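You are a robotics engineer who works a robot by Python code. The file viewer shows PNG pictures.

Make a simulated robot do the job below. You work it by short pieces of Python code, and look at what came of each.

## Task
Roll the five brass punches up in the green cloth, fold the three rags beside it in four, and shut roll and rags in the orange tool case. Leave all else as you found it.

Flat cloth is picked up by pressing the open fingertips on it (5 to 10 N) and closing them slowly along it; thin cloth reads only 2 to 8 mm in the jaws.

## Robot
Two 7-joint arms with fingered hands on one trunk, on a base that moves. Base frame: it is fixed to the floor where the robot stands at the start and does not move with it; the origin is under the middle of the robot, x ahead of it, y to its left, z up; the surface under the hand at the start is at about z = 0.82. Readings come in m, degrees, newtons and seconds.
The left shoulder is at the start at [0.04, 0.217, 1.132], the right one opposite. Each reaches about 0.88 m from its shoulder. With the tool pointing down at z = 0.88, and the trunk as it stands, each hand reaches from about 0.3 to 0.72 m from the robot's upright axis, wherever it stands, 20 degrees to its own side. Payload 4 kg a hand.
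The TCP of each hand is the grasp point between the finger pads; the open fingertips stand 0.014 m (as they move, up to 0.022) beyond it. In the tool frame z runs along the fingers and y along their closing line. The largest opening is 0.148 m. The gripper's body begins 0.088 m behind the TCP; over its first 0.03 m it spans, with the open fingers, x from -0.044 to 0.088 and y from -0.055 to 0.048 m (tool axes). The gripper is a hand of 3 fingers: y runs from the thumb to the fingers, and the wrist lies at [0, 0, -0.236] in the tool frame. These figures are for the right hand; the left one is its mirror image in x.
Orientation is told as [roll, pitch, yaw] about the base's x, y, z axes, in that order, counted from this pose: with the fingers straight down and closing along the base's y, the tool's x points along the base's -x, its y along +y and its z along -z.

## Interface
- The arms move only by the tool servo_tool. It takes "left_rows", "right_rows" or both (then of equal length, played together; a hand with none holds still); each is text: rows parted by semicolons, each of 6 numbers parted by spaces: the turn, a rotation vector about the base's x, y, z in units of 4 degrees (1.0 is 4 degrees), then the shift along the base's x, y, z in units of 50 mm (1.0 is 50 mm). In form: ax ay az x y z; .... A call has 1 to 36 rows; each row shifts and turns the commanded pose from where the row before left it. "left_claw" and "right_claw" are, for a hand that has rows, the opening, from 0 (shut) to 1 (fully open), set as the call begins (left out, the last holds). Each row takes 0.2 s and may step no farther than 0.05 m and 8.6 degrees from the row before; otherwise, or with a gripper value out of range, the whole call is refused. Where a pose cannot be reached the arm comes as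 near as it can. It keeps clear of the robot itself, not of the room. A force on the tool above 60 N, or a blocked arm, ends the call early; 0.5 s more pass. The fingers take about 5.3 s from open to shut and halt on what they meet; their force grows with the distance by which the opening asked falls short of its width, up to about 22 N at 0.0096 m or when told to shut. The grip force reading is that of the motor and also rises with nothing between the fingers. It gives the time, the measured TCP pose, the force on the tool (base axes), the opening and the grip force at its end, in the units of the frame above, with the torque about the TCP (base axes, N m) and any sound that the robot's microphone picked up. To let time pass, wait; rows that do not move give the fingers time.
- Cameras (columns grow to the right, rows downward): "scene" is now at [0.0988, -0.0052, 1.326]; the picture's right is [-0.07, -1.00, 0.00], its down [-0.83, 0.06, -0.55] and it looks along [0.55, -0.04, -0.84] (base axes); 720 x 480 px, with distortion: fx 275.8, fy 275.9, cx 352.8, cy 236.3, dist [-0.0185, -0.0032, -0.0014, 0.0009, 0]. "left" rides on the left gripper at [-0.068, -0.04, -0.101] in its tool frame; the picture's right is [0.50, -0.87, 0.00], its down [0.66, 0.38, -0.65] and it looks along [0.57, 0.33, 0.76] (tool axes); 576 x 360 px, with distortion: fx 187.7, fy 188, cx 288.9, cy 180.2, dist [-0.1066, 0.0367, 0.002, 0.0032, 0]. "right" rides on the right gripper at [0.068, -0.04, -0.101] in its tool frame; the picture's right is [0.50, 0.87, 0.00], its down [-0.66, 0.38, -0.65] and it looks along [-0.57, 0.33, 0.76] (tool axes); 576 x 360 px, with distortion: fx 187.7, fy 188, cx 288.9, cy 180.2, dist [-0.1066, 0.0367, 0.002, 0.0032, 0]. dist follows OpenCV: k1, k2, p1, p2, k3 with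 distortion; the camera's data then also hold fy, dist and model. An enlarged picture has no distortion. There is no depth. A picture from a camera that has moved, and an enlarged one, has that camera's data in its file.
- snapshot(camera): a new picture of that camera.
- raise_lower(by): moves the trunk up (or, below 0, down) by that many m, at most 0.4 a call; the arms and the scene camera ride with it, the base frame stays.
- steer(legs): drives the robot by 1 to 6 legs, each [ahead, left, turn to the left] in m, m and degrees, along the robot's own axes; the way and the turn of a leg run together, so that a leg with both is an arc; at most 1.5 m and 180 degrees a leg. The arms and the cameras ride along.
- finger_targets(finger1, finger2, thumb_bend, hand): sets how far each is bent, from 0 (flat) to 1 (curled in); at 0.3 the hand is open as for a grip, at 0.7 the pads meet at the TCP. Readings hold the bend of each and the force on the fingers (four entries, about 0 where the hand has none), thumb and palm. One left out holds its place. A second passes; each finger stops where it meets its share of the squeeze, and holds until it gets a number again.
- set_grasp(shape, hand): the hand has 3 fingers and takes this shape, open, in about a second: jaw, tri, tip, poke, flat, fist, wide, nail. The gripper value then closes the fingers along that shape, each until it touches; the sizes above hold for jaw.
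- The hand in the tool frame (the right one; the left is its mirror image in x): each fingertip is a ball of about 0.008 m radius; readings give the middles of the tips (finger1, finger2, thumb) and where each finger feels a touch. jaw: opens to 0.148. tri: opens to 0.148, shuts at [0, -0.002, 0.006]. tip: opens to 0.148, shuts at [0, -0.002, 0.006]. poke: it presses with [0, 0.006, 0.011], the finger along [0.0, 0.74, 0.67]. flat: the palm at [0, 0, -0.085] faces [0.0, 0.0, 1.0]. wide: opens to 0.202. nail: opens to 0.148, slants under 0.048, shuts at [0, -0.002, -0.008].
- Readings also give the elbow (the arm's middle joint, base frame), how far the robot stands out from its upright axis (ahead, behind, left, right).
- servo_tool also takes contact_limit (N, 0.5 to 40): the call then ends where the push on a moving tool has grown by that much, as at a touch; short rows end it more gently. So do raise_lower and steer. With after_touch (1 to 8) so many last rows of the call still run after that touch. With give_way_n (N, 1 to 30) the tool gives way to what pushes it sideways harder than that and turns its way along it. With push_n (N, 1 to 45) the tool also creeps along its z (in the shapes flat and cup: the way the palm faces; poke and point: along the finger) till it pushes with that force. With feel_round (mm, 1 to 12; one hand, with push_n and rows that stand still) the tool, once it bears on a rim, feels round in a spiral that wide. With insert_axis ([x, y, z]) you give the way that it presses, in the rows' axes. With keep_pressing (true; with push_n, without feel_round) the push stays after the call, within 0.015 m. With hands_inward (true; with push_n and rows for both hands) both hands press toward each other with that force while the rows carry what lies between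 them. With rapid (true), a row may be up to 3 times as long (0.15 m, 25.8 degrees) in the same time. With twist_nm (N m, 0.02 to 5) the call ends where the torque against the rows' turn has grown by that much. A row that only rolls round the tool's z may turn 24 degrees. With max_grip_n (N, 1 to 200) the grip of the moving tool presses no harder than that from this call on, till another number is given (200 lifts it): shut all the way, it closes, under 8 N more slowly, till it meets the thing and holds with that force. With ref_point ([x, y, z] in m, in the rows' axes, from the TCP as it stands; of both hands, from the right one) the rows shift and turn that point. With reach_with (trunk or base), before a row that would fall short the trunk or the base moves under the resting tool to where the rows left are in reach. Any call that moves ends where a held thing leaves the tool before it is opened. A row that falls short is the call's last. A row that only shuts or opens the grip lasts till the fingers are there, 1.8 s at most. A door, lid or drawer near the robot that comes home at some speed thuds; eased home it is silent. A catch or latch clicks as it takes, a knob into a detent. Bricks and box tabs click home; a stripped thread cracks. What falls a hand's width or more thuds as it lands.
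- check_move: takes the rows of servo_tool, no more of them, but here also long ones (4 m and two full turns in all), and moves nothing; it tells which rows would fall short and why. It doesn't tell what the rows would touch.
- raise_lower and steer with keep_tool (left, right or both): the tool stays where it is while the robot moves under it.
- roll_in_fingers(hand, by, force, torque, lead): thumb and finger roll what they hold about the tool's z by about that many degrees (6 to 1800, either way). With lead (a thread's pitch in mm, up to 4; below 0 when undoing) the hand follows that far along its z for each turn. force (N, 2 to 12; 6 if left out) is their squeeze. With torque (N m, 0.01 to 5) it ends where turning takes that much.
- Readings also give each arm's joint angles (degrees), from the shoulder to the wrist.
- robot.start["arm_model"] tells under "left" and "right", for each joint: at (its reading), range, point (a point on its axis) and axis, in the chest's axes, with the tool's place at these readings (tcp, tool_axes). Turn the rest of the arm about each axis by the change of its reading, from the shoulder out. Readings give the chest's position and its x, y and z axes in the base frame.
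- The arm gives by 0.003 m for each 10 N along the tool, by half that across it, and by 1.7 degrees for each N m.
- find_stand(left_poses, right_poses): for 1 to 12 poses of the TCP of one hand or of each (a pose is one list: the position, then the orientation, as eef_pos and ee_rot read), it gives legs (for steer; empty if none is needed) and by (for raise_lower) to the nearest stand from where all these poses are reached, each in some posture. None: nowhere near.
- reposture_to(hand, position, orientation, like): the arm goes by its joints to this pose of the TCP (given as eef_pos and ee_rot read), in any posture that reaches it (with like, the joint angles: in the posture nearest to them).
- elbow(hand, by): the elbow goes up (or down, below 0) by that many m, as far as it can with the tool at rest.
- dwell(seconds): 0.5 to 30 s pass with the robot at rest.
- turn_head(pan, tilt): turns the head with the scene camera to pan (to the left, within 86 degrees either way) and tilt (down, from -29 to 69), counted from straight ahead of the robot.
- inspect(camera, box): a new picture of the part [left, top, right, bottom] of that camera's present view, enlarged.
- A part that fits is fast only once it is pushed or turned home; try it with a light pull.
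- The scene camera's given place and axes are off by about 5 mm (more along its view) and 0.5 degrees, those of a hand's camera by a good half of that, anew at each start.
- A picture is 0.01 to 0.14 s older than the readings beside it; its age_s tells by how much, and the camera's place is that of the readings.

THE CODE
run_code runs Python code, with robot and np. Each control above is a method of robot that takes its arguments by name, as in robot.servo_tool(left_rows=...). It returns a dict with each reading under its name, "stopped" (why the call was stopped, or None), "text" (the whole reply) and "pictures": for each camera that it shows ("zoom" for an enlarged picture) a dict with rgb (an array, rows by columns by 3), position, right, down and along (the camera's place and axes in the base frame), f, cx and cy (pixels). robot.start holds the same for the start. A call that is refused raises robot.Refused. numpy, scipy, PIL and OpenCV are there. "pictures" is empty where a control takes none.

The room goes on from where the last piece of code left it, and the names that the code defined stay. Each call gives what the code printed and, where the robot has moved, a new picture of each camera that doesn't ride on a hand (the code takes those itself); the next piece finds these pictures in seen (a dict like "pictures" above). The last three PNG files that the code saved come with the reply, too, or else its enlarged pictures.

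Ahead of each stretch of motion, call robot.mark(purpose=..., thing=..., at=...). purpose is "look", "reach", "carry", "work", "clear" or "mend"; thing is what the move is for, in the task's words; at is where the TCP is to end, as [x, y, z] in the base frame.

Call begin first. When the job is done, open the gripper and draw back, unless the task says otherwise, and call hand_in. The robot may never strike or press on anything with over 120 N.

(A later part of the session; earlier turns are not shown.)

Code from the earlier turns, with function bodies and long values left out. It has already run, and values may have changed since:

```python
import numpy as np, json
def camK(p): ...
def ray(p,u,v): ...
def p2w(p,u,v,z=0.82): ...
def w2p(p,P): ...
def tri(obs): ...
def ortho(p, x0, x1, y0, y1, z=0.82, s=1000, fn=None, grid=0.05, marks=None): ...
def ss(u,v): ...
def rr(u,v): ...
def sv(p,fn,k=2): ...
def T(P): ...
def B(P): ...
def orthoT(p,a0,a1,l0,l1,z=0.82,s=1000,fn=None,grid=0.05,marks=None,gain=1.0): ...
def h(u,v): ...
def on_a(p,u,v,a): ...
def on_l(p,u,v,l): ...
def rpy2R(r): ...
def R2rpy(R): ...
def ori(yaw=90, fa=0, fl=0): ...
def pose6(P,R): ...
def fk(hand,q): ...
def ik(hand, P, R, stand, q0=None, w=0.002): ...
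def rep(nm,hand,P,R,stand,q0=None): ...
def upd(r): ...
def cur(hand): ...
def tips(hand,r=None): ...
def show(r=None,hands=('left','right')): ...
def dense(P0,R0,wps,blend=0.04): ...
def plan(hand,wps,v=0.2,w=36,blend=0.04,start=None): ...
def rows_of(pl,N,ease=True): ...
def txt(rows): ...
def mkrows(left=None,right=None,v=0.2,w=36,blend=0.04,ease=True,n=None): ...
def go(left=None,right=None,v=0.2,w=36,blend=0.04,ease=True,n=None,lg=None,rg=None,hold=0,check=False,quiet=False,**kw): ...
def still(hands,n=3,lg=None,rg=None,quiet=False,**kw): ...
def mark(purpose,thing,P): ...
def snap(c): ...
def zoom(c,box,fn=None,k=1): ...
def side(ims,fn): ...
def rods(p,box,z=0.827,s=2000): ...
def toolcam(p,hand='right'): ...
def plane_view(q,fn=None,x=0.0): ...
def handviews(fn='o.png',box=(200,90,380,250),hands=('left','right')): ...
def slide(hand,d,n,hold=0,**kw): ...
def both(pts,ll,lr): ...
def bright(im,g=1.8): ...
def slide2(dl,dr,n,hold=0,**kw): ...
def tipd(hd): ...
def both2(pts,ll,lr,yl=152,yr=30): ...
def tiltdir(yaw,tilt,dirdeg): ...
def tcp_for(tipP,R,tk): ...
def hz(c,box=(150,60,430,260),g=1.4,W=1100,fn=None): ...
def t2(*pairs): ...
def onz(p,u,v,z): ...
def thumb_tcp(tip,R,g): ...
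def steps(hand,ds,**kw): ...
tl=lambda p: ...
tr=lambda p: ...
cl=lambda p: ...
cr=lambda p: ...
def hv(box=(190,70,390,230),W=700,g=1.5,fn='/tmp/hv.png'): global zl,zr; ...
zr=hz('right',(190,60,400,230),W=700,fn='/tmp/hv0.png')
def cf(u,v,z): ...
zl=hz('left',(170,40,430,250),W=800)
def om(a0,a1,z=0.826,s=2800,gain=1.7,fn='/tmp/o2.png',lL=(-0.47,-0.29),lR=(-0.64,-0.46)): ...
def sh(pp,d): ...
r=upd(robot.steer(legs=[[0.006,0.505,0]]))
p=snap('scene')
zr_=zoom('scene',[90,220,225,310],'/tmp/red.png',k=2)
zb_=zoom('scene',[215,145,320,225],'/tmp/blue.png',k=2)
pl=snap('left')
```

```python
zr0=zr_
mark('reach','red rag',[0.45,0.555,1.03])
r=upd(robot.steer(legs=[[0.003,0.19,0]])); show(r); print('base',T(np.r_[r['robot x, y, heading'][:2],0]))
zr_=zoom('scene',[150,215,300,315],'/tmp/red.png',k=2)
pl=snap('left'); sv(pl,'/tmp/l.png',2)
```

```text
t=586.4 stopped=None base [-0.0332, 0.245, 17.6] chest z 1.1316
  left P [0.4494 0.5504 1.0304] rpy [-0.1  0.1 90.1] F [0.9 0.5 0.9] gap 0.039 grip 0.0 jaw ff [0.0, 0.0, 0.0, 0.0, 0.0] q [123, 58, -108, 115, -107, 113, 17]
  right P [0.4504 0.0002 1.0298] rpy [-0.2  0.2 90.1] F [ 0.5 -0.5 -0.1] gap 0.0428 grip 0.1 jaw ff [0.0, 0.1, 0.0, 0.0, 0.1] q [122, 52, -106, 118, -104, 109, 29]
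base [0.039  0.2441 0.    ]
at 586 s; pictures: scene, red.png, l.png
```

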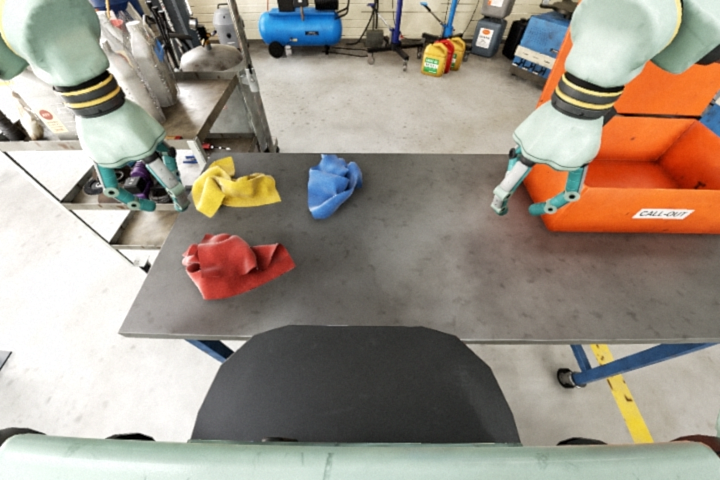

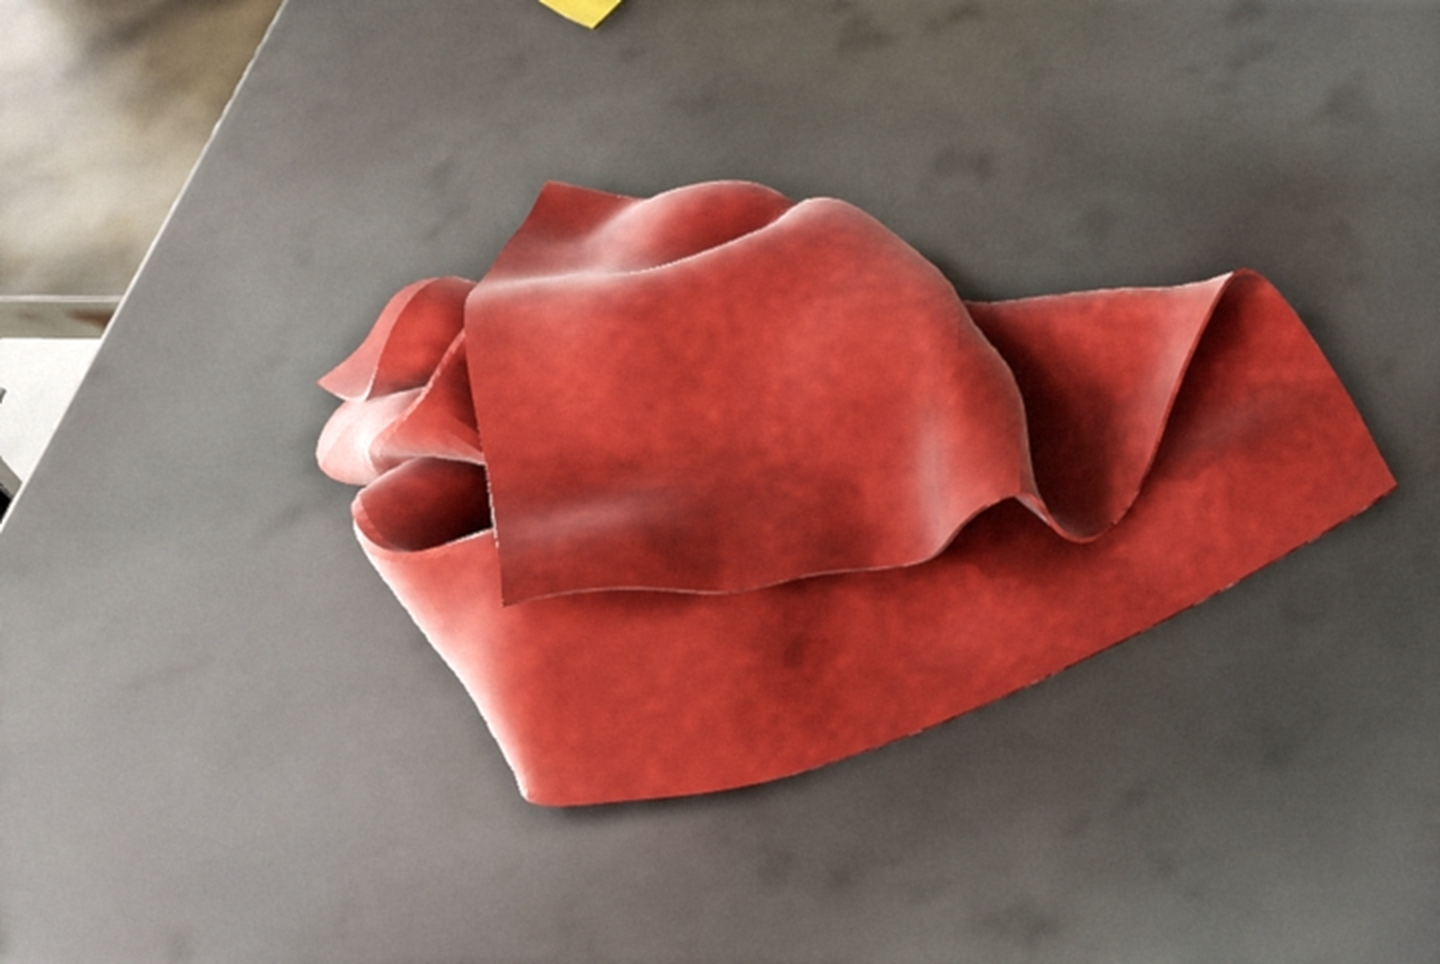

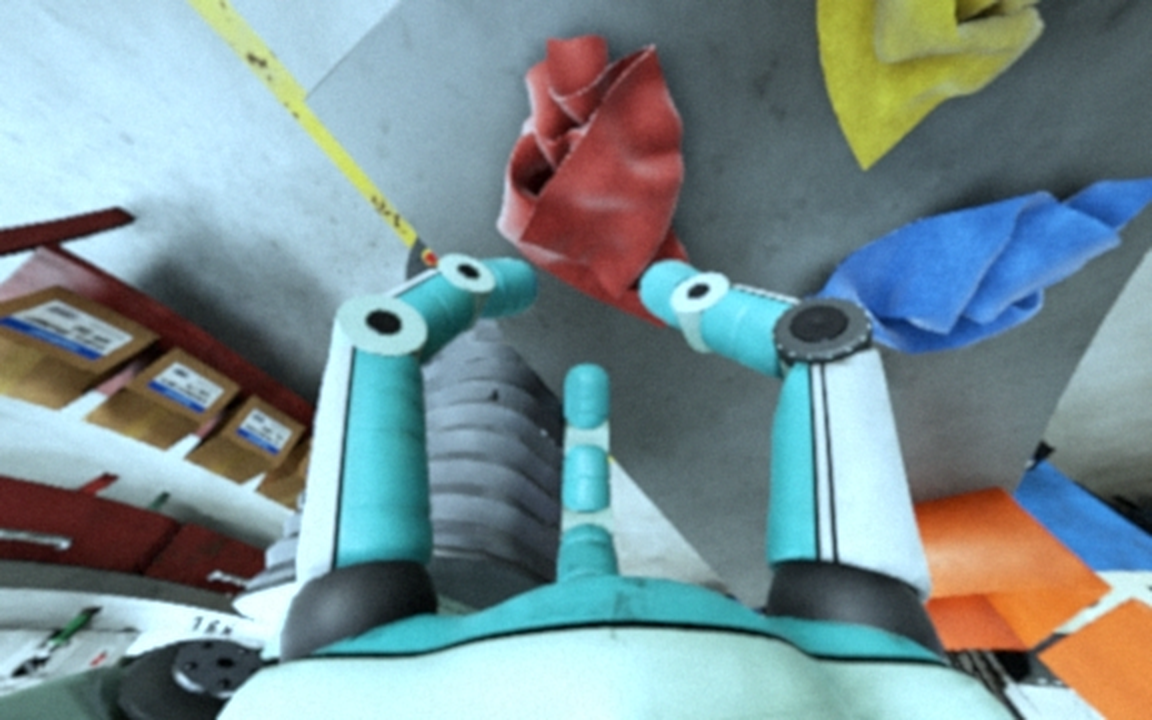

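```python
print(zr0.get('k'),zr_.get('k'))
for nm,a_,b_ in [('C1',(1307,468),(1397,485)),('C2',(227,595),(503,606)),('C3',(445,141),(547,181)),('C4',(160,356),(318,383)),('nearfold',(297,806),(527,799)),('edge bump',(850,475),(1015,497))]:
    print(nm,t2((zr0,a_),(zr_,b_)), onz(zr_,*b_,0.822).round(3))
ql=hz('left',(235,10,365,170),g=1.2,W=800,fn='/tmp/ql.png')
zy_=zoom('scene',[180,145,300,225],'/tmp/yel.png',k=2)
```

```text
None None
C1 (array([0.3272, 0.0901, 0.8673]), [0.0048, 0.0048]) [0.34  0.076 0.822]
C2 (array([0.2605, 0.3889, 0.9314]), [0.0041, 0.0041]) [0.288 0.427 0.822]
C3 (array([0.4452, 0.4255, 0.89  ]), [0.0053, 0.0053]) [0.485 0.452 0.822]
C4 (array([0.359 , 0.4976, 0.8784]), [0.0054, 0.0054]) [0.38  0.528 0.822]
nearfold (array([0.2196, 0.3908, 0.8638]), [0.004, 0.004]) [0.222 0.404 0.822]
edge bump (array([0.3078, 0.233 , 0.9034]), [0.0052, 0.0052]) [0.333 0.231 0.822]
at 586 s; pictures: ql.png, yel.png
```

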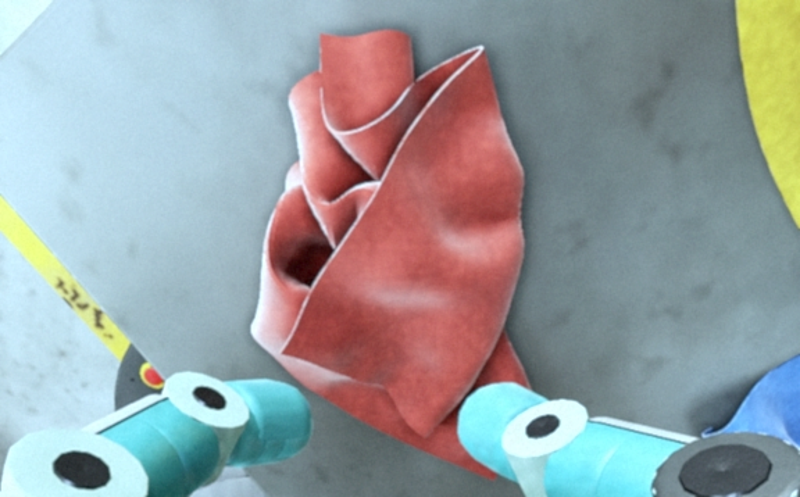

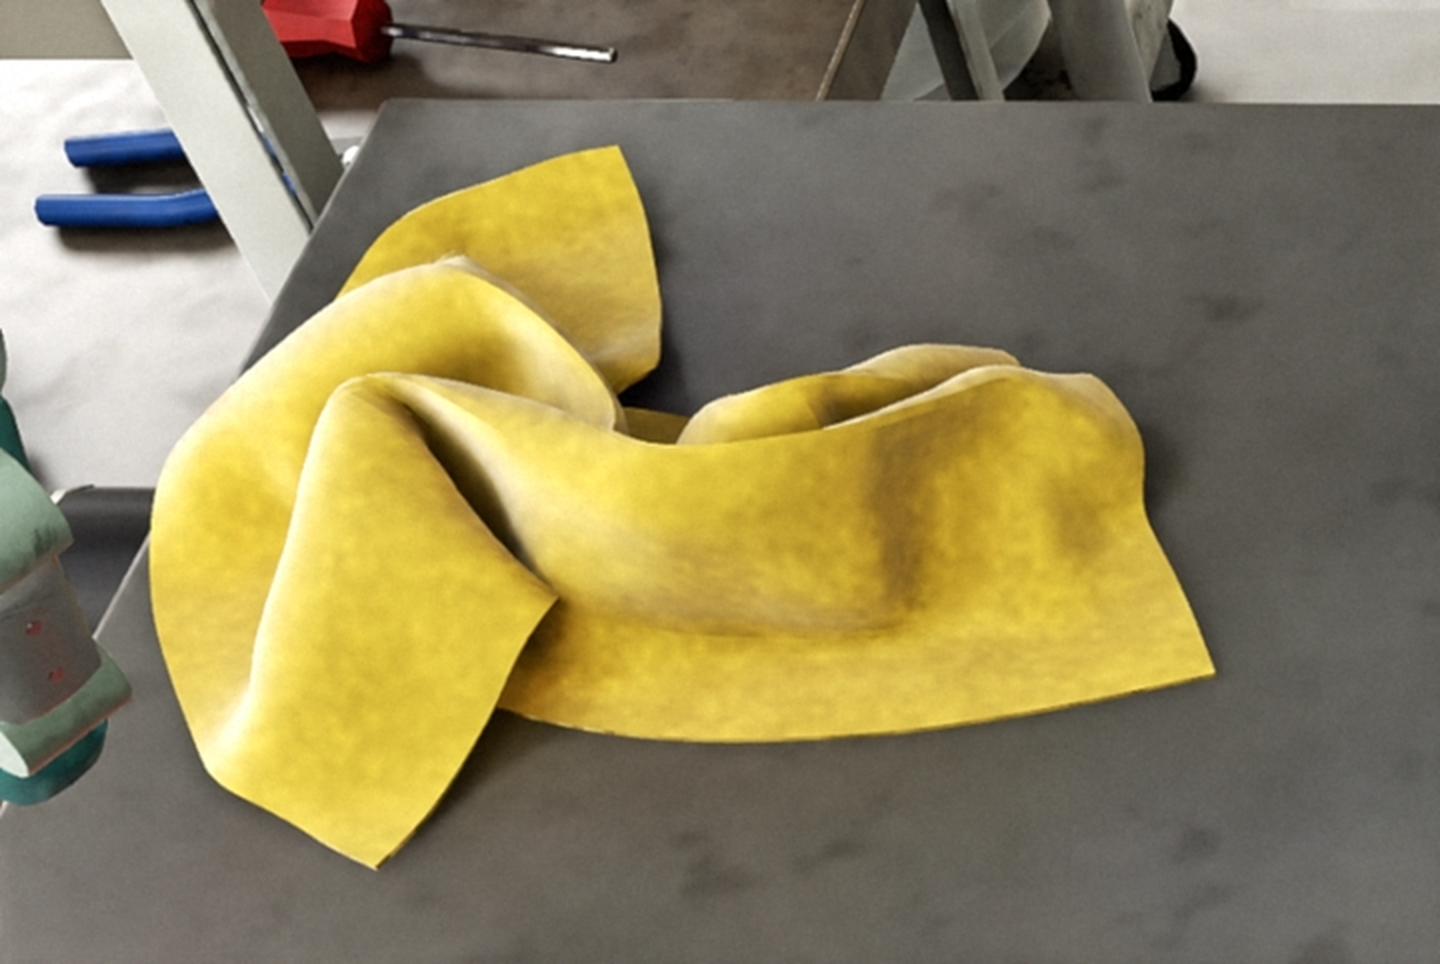

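```python
def zk(c,box,fn,k=2):
    p=zoom(c,box,fn,k=k); p['k']=k; return p
for p_ in (zr0,zr_,zb_,zy_): p_['k']=2
SD=[0,0.006,0]
for nm,a_,b_,c_ in [('C1',(1307,468),(1397,485),(493,478)),('C2',(227,595),(503,606),(282,352)),('C3',(445,141),(547,181),(483,47)),('C4',(160,356),(318,383),(320,34)),('nearfold',(297,806),(527,799),(252,330)),('edge bump',(850,475),(1015,497),(423,437))]:
    print(nm,t2((zr0,a_),(zr_,b_)), t2((zr_,b_),(ql,c_)), onz(zr_,*b_,0.822).round(3), onz(ql,*c_,0.822).round(3))
```

```text
C1 (array([0.4533, 0.3757, 0.82  ]), [0.0004, 0.0004]) (array([0.4555, 0.3769, 0.8154]), [0.0002, 0.0002]) [0.452 0.375 0.822] [0.456 0.382 0.822]
C2 (array([0.3953, 0.5431, 0.8646]), [0.0006, 0.0006]) (array([0.3952, 0.5436, 0.8636]), [0.0, 0.0]) [0.418 0.57  0.822] [0.381 0.532 0.822]
C3 (array([0.5341, 0.5973, 0.8276]), [0.0002, 0.0002]) (array([0.5355, 0.5991, 0.8252]), [0.0004, 0.0004]) [0.538 0.601 0.822] [0.536 0.599 0.822]
C4 (array([0.4782, 0.6355, 0.8211]), [0.0006, 0.0006]) (array([0.4776, 0.6369, 0.8199]), [0.001, 0.001]) [0.477 0.635 0.822] [0.477 0.638 0.822]
nearfold (array([0.3749, 0.5518, 0.8168]), [0.0005, 0.0005]) (array([0.3729, 0.5504, 0.8196]), [0.0005, 0.0005]) [0.372 0.549 0.822] [0.373 0.551 0.822]
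edge bump (array([0.4353, 0.4534, 0.8437]), [0.0009, 0.0009]) (array([0.4326, 0.4518, 0.8467]), [0.0001, 0.0001]) [0.447 0.462 0.822] [0.428 0.437 0.822]
at 586 s; pictures: none, as the robot has not moved
```

```python
for nm,b_,c_ in [('edge mid',(727,595),(382,388)),('edge 2',(920,565),(405,425)),('side',(467,310),(430,95))]:
    print(nm,t2((zr_,b_),(ql,c_)))
```

```text
edge mid (array([0.4175, 0.5008, 0.8469]), [0.0119, 0.0119])
edge 2 (array([0.4221, 0.4669, 0.8434]), [0.0056, 0.0056])
side (array([0.5029, 0.6009, 0.8246]), [0.0075, 0.0075])
at 586 s; pictures: none, as the robot has not moved
```

```python
RL=tiltdir(121,40,-29); RR=ori(110)
L=[([0.405,0.548,0.93],tiltdir(112,28,-29)),([0.392,0.545,0.885],RL),([0.394,0.544,0.866],RL)]
R_=[([0.455,0.33,0.95],ori(105)),([0.459,0.405,0.885],RR)]
go(left=L+[([0.418,0.530,0.864],RL)],right=R_+[([0.459,0.412,0.838],RR)],check=True)
mark('reach','red rag: two corners',[0.394,0.544,0.866])
r=go(left=L,right=R_,v=0.22,w=36,blend=0.03,lg=0.06,rg=0.036,hold=1)
print(tips('left')); print(tips('right'))
hv((150,50,430,250),850,1.2,'/tmp/hv.png')
zr_=zk('scene',[150,195,310,305],'/tmp/red.png',k=2)
```

```text
check 14 left hand would fall short: row 9, 10, 11 (row 9: joint 4 at its end (1 is at the shoulder); short by 0.007 m and 2.0 degrees; the last pose is in reach with the trunk moved by 0.05 m; with reach_with the robot looks for a place from which the rows are in reach)
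left fingertips at the last pose, as now bent (base frame): [[0.23, 0.633, 0.841], [0.257, 0.601, 0.869], [0.267, 0.649, 0.868]]
right fingertips at the last pose, as now bent (base frame): [[0.324, 0.5, 0.832], [0.293, 0.539, 0.832], [0.343, 0.545, 0.832]]
t=589.5 stopped=None base [-0.0332, 0.2449, 17.6] chest z 1.1316
  left P [0.4062 0.5497 0.9218] rpy [-18.9  23.5 109.6] F [ 1.3 -1.2  1.3] gap 0.0584 grip 0.1 jaw ff [0.0, 0.0, 0.1, 0.0, 0.0] q [102, 85, -103, 144, -127, 74, 66]
  right P [0.4555 0.3414 0.9401] rpy [  0.   -0.1 105.8] F [ 0.2 -0.9  0.2] gap 0.0362 grip 0.0 jaw ff [0.0, 0.0, 0.0, 0.0, 0.0] q [104, 0, -98, 94, -106, 97, 47]
  * left hand out of reach, approached as far as the arm can: row 9 (row 9: joint 4 at its end (1 is at the shoulder); short by 0.017 m and 5.0 degrees) | left joints allow a turn about the tool's z of: [240.0, -100.0] | right joints allow a turn about the tool's z of: [130.0, -220.0]
  wall 3s rows 13
[[0.3828 0.568  0.8978]
 [0.4022 0.5116 0.9235]
 [0.4414 0.5651 0.9276]]
[[0.449  0.3175 0.9339]
 [0.4368 0.3598 0.9348]
 [0.4801 0.3486 0.9339]]
at 589 s; pictures: scene, hv.png, red.png
```

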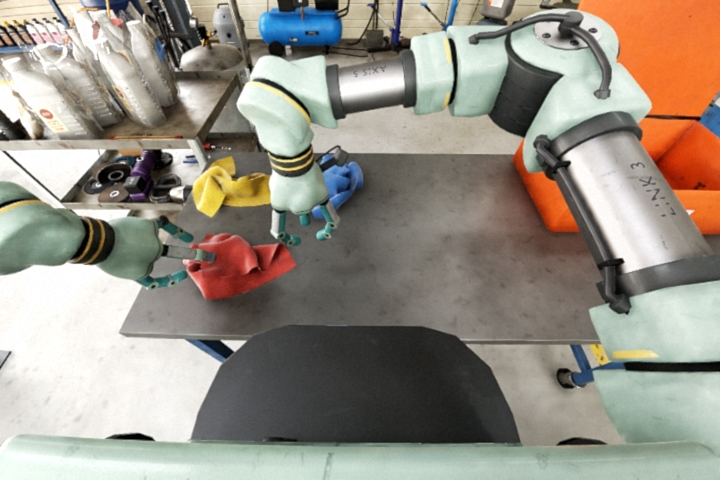

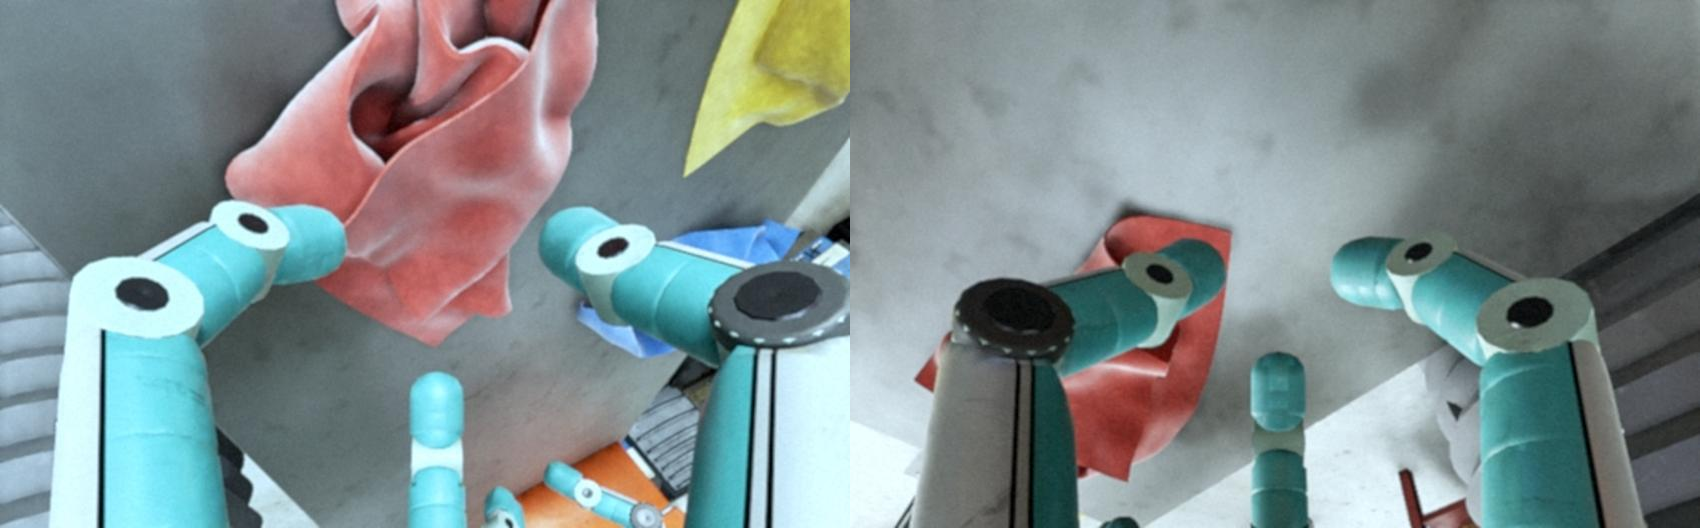

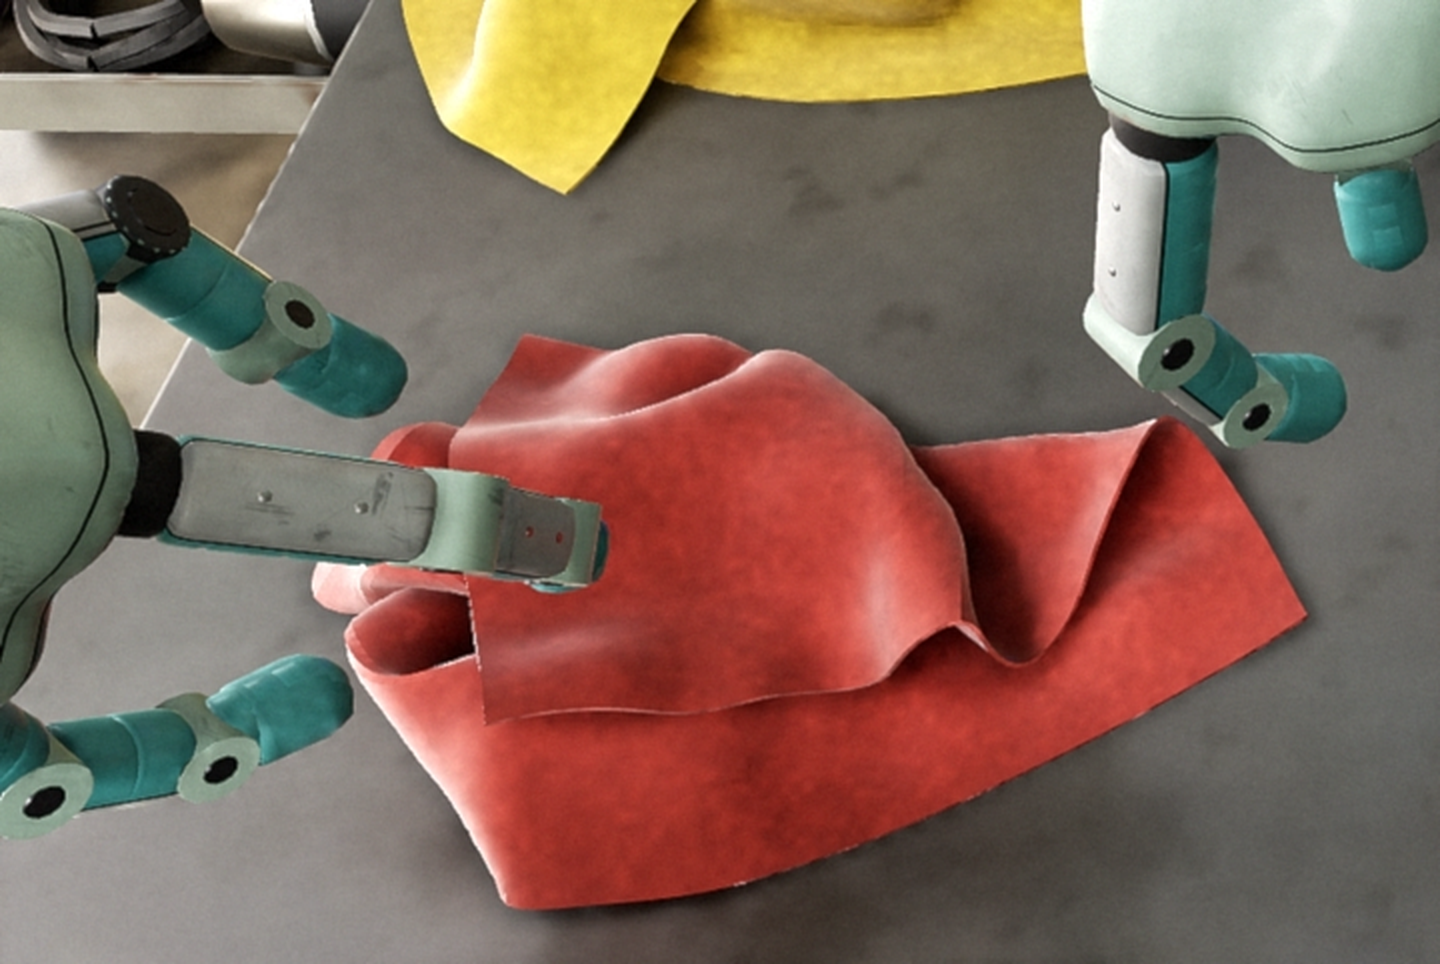

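```python
for nm,b_,c_ in [('C2',(486,724),(338,243)),('loop under',(473,657),(384,162)),('loop top',(347,637),(353,100)),('nearfold',(509,903),(228,178)),('C1',(1307,613),(435,345)),('edge bump',(960,622),(393,318))]:
    print(nm,t2((zr_,b_),(zl,c_)))
print('C1 right cam',onz(zr,1231-850,233,0.822))
D=-48; u=np.array([np.cos(np.radians(D)),np.sin(np.radians(D)),0])
RL=tiltdir(D+150,40,D)
Q=np.array([0.416,0.529,0.865])
L=[(Q-0.024*u+[0,0,0.03],tiltdir(D+152,36,D)),(Q-0.022*u+[0,0,0.003],RL),(Q,RL)]
go(left=L,check=True,v=0.08)
```

```text
C2 (array([0.3968, 0.5416, 0.8665]), [0.0025, 0.0025])
loop under (array([0.4216, 0.5584, 0.8547]), [0.0032, 0.0032])
loop top (array([0.4169, 0.5838, 0.8622]), [0.0014, 0.0014])
nearfold (array([0.3733, 0.5489, 0.8203]), [0.0003, 0.0003])
C1 (array([0.4567, 0.3765, 0.8172]), [0.0012, 0.0012])
edge bump (array([0.4285, 0.4526, 0.8427]), [0.0065, 0.0065])
C1 right cam [0.4496 0.3809 0.822 ]
check 7 every row is in reach
left fingertips at the last pose, as now bent (base frame): [[0.224, 0.639, 0.836], [0.244, 0.588, 0.873], [0.278, 0.644, 0.873]]
at 589 s; pictures: scene
```

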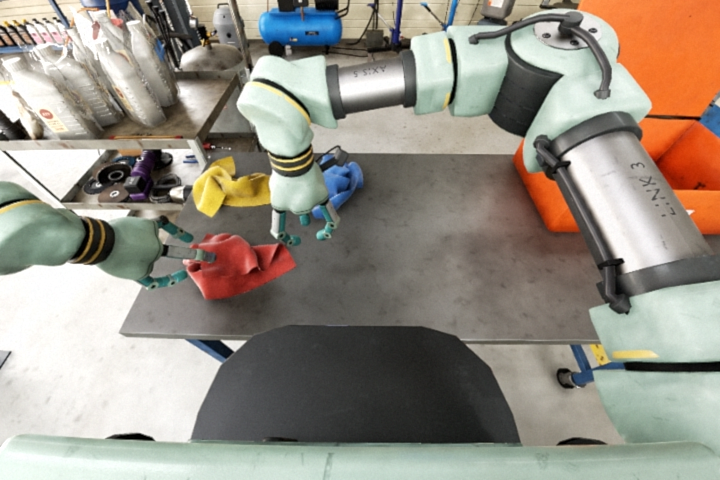

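```python
def okmove(left=None,right=None,**kw):
    rows=mkrows(left,right,kw.get('v',0.2),kw.get('w',36),kw.get('blend',0.04),True,None)
    c=robot.check_move(**{hd+'_rows':txt(x[:36]) for hd,x in rows.items()})
    ok='every row is in reach' in c['text']
    if not ok: print('CHECK:',c['text'][:400])
    return ok
D=-43; u=np.array([np.cos(np.radians(D)),np.sin(np.radians(D)),0])
RL=tiltdir(D+150,39,D)
Q=np.array([0.411,0.535,0.868])
L=[(Q-0.016*u+[0,0,0.025],tiltdir(D+152,34,D)),(Q-0.015*u+[0,0,0.002],RL),(Q,RL)]
R_=[([0.458,0.385,0.90],ori(109)),([0.459,0.405,0.875],RR)]
if okmove(L,R_,v=0.08,blend=0.01):
    mark('reach','red rag: two corners',Q)
    r=go(left=L,right=R_,v=0.08,w=20,blend=0.01,lg=0.042,hold=1)
    print(tips('left')); print(tips('right'))
    hv((150,50,430,250),850,1.2,'/tmp/hv.png')
    zr_=zk('scene',[170,215,300,305],'/tmp/red.png',k=2)
```

```text
t=592.3 stopped=None base [-0.0332, 0.2449, 17.6] chest z 1.1316
  left P [0.4106 0.5336 0.8689] rpy [-22.2  33.  100.3] F [ 1.6 -2.2  1.1] gap 0.0409 grip 0.1 jaw ff [0.0, 0.0, 0.0, 0.0, 0.1] q [91, 88, -110, 140, -127, 46, 63]
  right P [0.4595 0.4044 0.8747] rpy [  0.1  -0.1 109.8] F [ 0.4 -0.5  0.2] gap 0.0362 grip 0.0 jaw ff [0.1, 0.0, 0.0, 0.0, 0.1] q [97, -10, -102, 82, -109, 92, 44]
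  * left joints allow a turn about the tool's z of: [230.0, -110.0] | right joints allow a turn about the tool's z of: [150.0, -210.0]
  wall 5s rows 9
[[0.3976 0.5469 0.8464]
 [0.4049 0.5053 0.8728]
 [0.4391 0.5419 0.8737]]
[[0.4546 0.3802 0.8685]
 [0.4395 0.4215 0.8695]
 [0.4835 0.4133 0.8685]]
at 592 s; pictures: scene, hv.png, red.png
```

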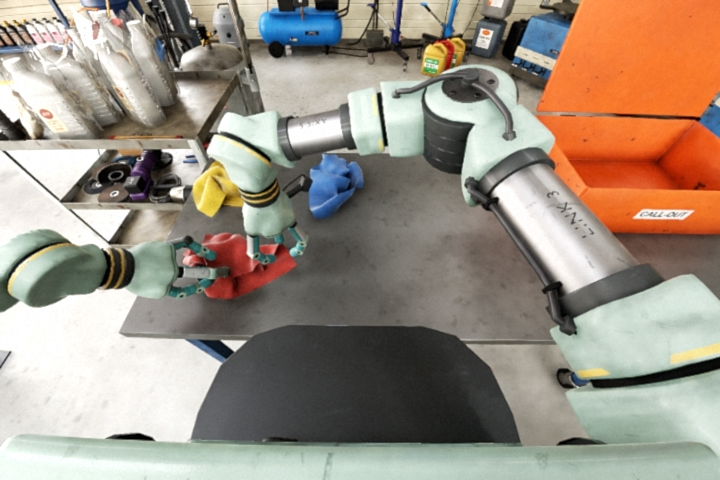

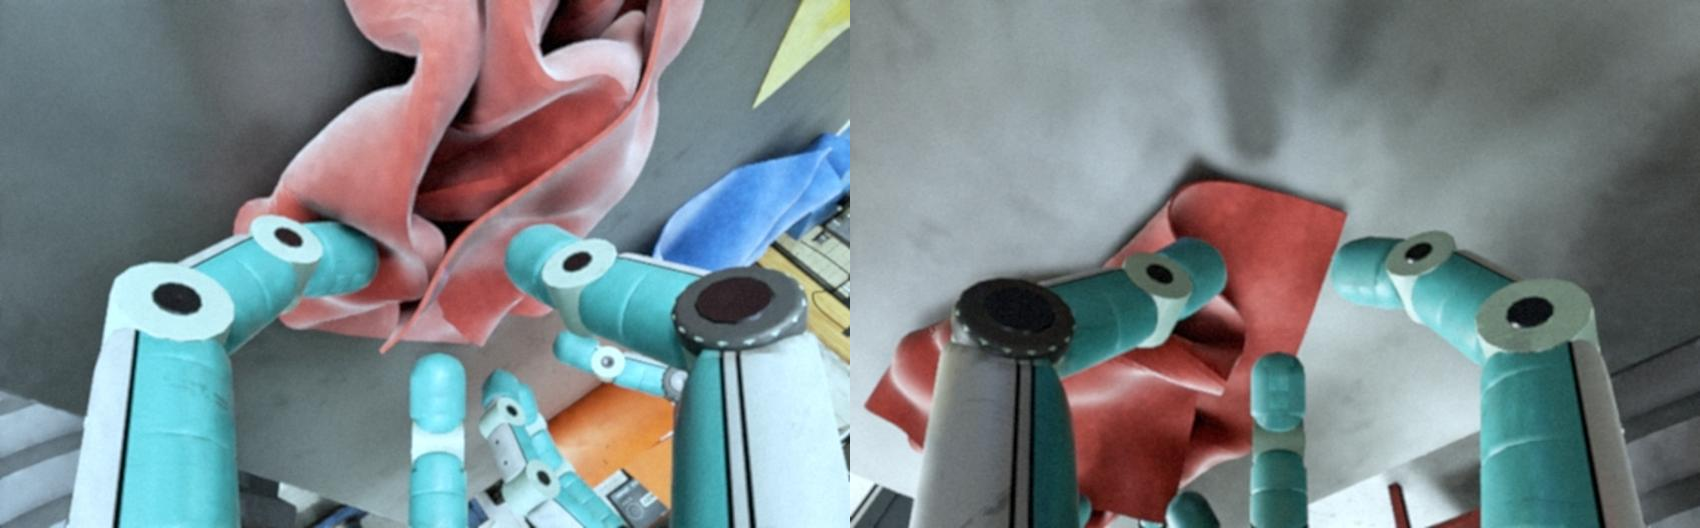

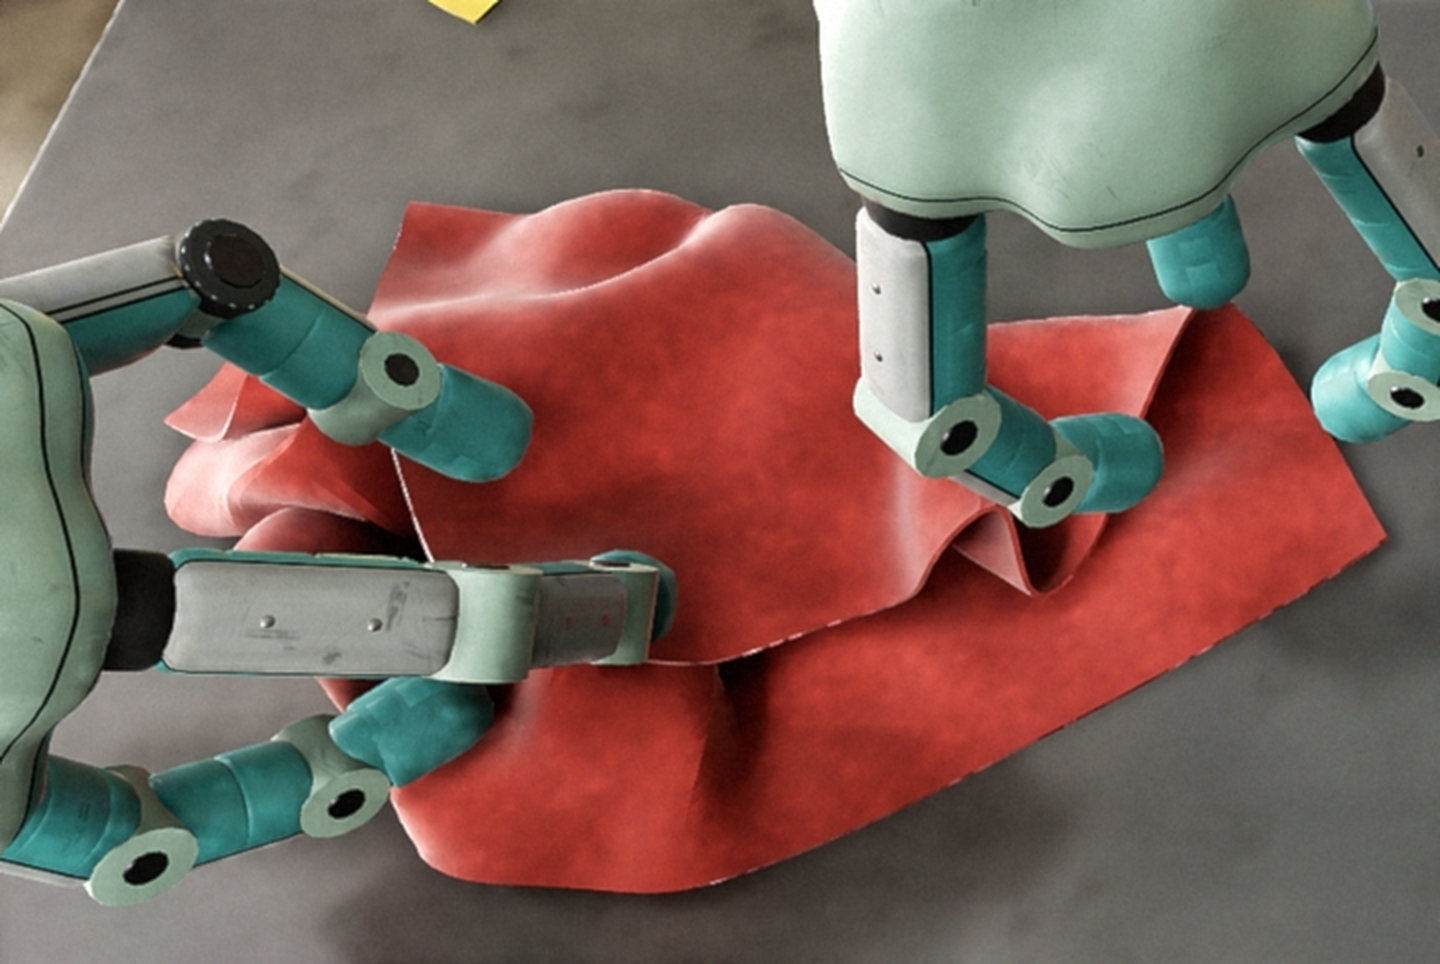

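```python
for zq in (0.865,0.87,0.875,0.88,0.885): print(zq,onz(zl,382,352,zq),'side edge',onz(zl,445,255,zq))
for zq in (0.85,0.855,0.86,0.865): print('bulge',zq,onz(zl,443,240,zq))
p=hz('right',(180,180,330,300),g=1.3,W=800,fn='/tmp/a.png')
def pj(p,P):
    v=B(np.array(P,float))-np.array(p['position']); k=p.get('k',1); d=v@np.array(p['along'])
    return [round((p['cx']+p['f']*(v@np.array(p['right']))/d+.5)*k-.5),round((p['cy']+p['f']*(v@np.array(p['down']))/d+.5)*k-.5)]
print([pj(p,P) for P in tips('left')], pj(zl,cur('left')[0]))
```

```text
0.865 [0.3968 0.5263 0.865 ] side edge [0.4212 0.554  0.865 ]
0.87 [0.3961 0.5368 0.87  ] side edge [0.4183 0.5622 0.87  ]
0.875 [0.3953 0.5474 0.875 ] side edge [0.4155 0.5703 0.875 ]
0.88 [0.3946 0.5579 0.88  ] side edge [0.4126 0.5785 0.88  ]
0.885 [0.3938 0.5685 0.885 ] side edge [0.4098 0.5866 0.885 ]
bulge 0.85 [0.4295 0.5373 0.85  ]
bulge 0.855 [0.4267 0.5449 0.855 ]
bulge 0.86 [0.4239 0.5525 0.86  ]
bulge 0.865 [0.421  0.5602 0.865 ]
[[338, 244], [394, 268], [208, 266]] [426, 326]
at 592 s; pictures: a.png
```

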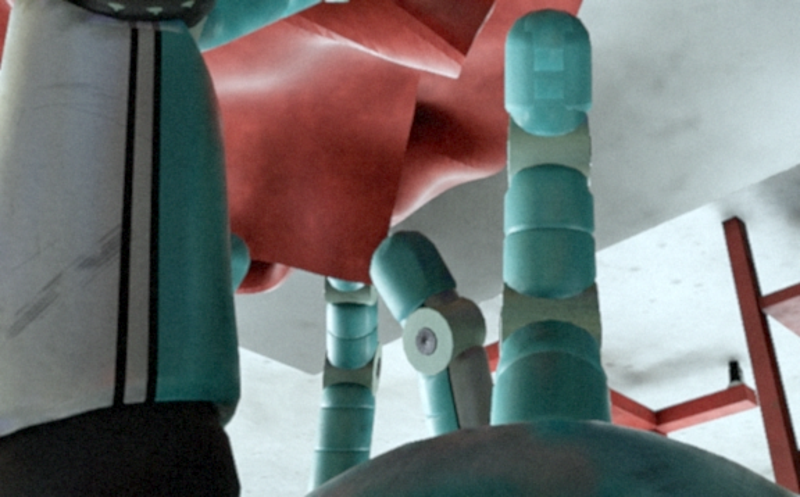

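```python
print(t2((zl,(382,352)),(p,(372,284))))
print('edge',t2((zl,(412,308)),(p,(327,276))))
```

```text
(array([0.3962, 0.5272, 0.8659]), [0.0007, 0.0007])
edge (array([0.4079, 0.5362, 0.8643]), [0.0022, 0.0022])
at 592 s; pictures: none, as the robot has not moved
```

```python
mark('work','red rag: pinch two corners',[0.405,0.523,0.873])
r=go(left=[([0.406,0.531,0.875],RL),([0.405,0.523,0.873],RL)],right=[([0.4595,0.412,0.858],RR),([0.4595,0.412,0.845],RR)],v=0.05,w=20,blend=0.004,quiet=True)
r=still('left',7,left_claw=0)
tipd('left')
r=slide('right',[0,0,-0.012],4,contact_limit=3)
print(tips('right'))
hv((150,50,430,250),850,1.2,'/tmp/hv.png')
zr_=zk('scene',[170,215,300,305],'/tmp/red.png',k=2)
```

```text
t=596.6 stopped=None base [-0.0332, 0.2449, 17.6] chest z 1.1316
  left P [0.4047 0.5236 0.8728] rpy [-22.2  33.  100.3] F [ 1.7 -2.2  2.2] gap 0.0 grip 21.9 jaw ff [0.1, 0.0, 0.0, 0.0, 0.1] q [90, 87, -110, 142, -130, 47, 67]
  * left joints allow a turn about the tool's z of: [240.0, -100.0]
left tip dist [0.0128, 0.013, 0.0096] mid [0.4049 0.5203 0.8658]
t=598.2 stopped=stopped in row 4 (right hand): the force on the tool changed by as much as was asked; the commanded pose now lies on the row's line, as far along as the tool got base [-0.0332, 0.2449, 17.6] chest z 1.1315
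  right P [0.4609 0.4124 0.8366] rpy [ -0.3   0.2 109.8] F [ 0.2 -0.8  1. ] gap 0.0365 grip 0.1 jaw ff [0.0, 0.0, 0.0, 0.0, 0.0] q [93, -12, -105, 79, -111, 89, 45]
  * right joints allow a turn about the tool's z of: [150.0, -210.0] | stopped in row 4 (right hand): the force on the tool changed by as much as was asked; the commanded pose now lies on the row's line, as far along as the tool got
[[0.456  0.3881 0.8304]
 [0.4409 0.4294 0.8312]
 [0.4849 0.4212 0.8305]]
at 598 s; pictures: scene, hv.png, red.png
```

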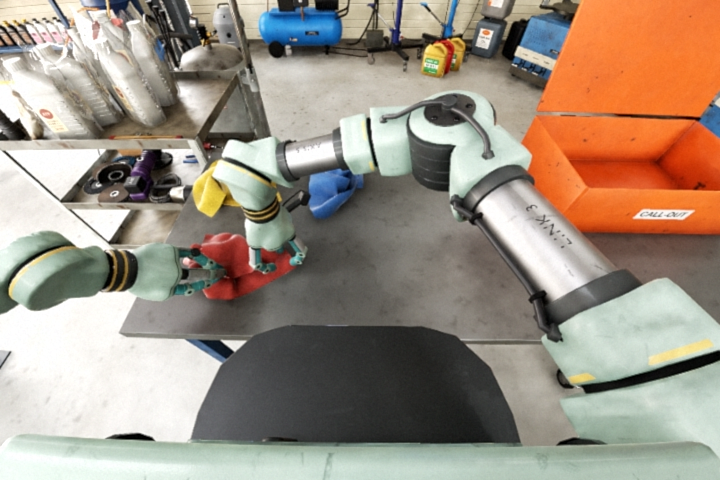

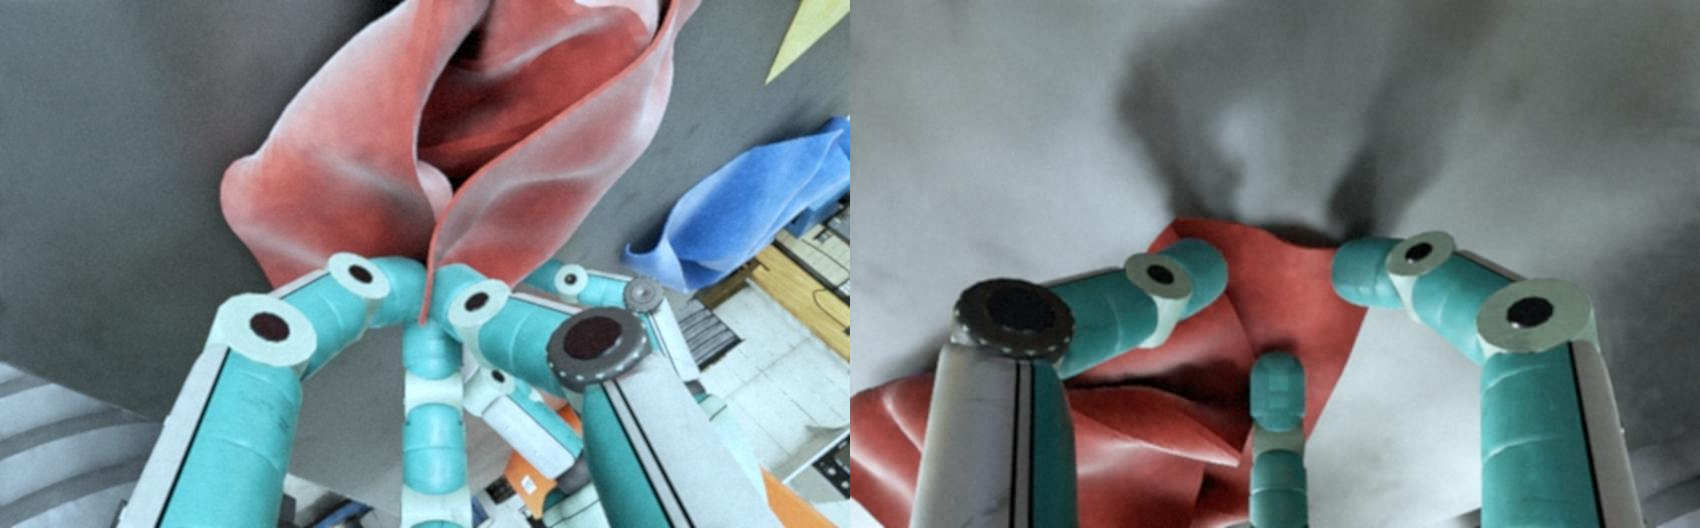

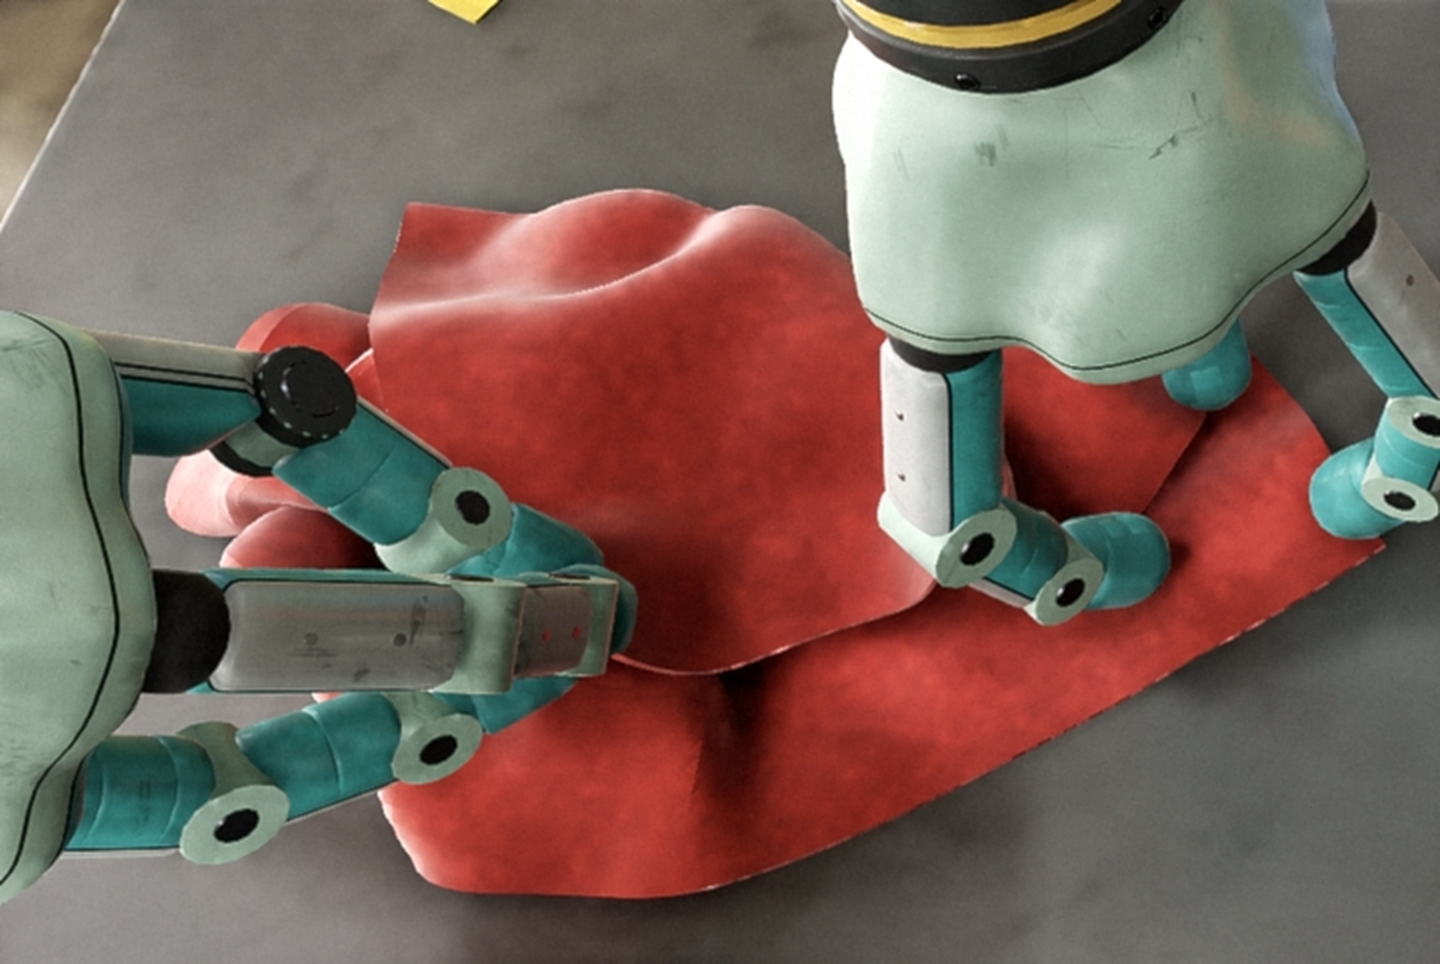

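```python
L=[([0.412,0.535,0.90],tiltdir(115,32,-55)),([0.45,0.56,0.965],tiltdir(135,18,-80))]
R_=[([0.459,0.409,0.852],RR),([0.458,0.408,0.856],RR)]
if okmove(L,R_,v=0.1):
    mark('work','red rag: lift the corner',[0.45,0.56,0.965])
    r=go(left=L,right=R_,v=0.1,w=30,blend=0.02,hold=1)
    hv((150,50,430,250),850,1.2,'/tmp/hv.png')
    zr_=zk('scene',[160,185,310,305],'/tmp/red.png',k=2)
    o=orthoT(snap('right'),0.40,0.54,0.34,0.50,z=0.822,s=5000,grid=0.01,gain=1.3,marks=tips('right'),fn='/tmp/o.png')
```

```text
t=600.6 stopped=None base [-0.0332, 0.2449, 17.6] chest z 1.1316
  left P [0.4495 0.5603 0.9652] rpy [ 10.5  14.6 136.4] F [ 0.2 -0.7  1.1] gap 0.0 grip 22.5 jaw ff [0.0, 0.0, 0.0, 0.0, 0.0] q [107, 71, -99, 116, -100, 95, 60]
  right P [0.4572 0.4079 0.8556] rpy [  0.2   0.  110.4] F [ 0.8 -0.8 -0.6] gap 0.0364 grip 0.0 jaw ff [0.0, 0.0, 0.1, 0.0, 0.1] q [95, -11, -104, 81, -110, 91, 44]
  * left joints allow a turn about the tool's z of: [230.0, -110.0] | right joints allow a turn about the tool's z of: [150.0, -210.0]
  wall 9s rows 10
at 601 s; pictures: scene, hv.png, red.png, o.png
```

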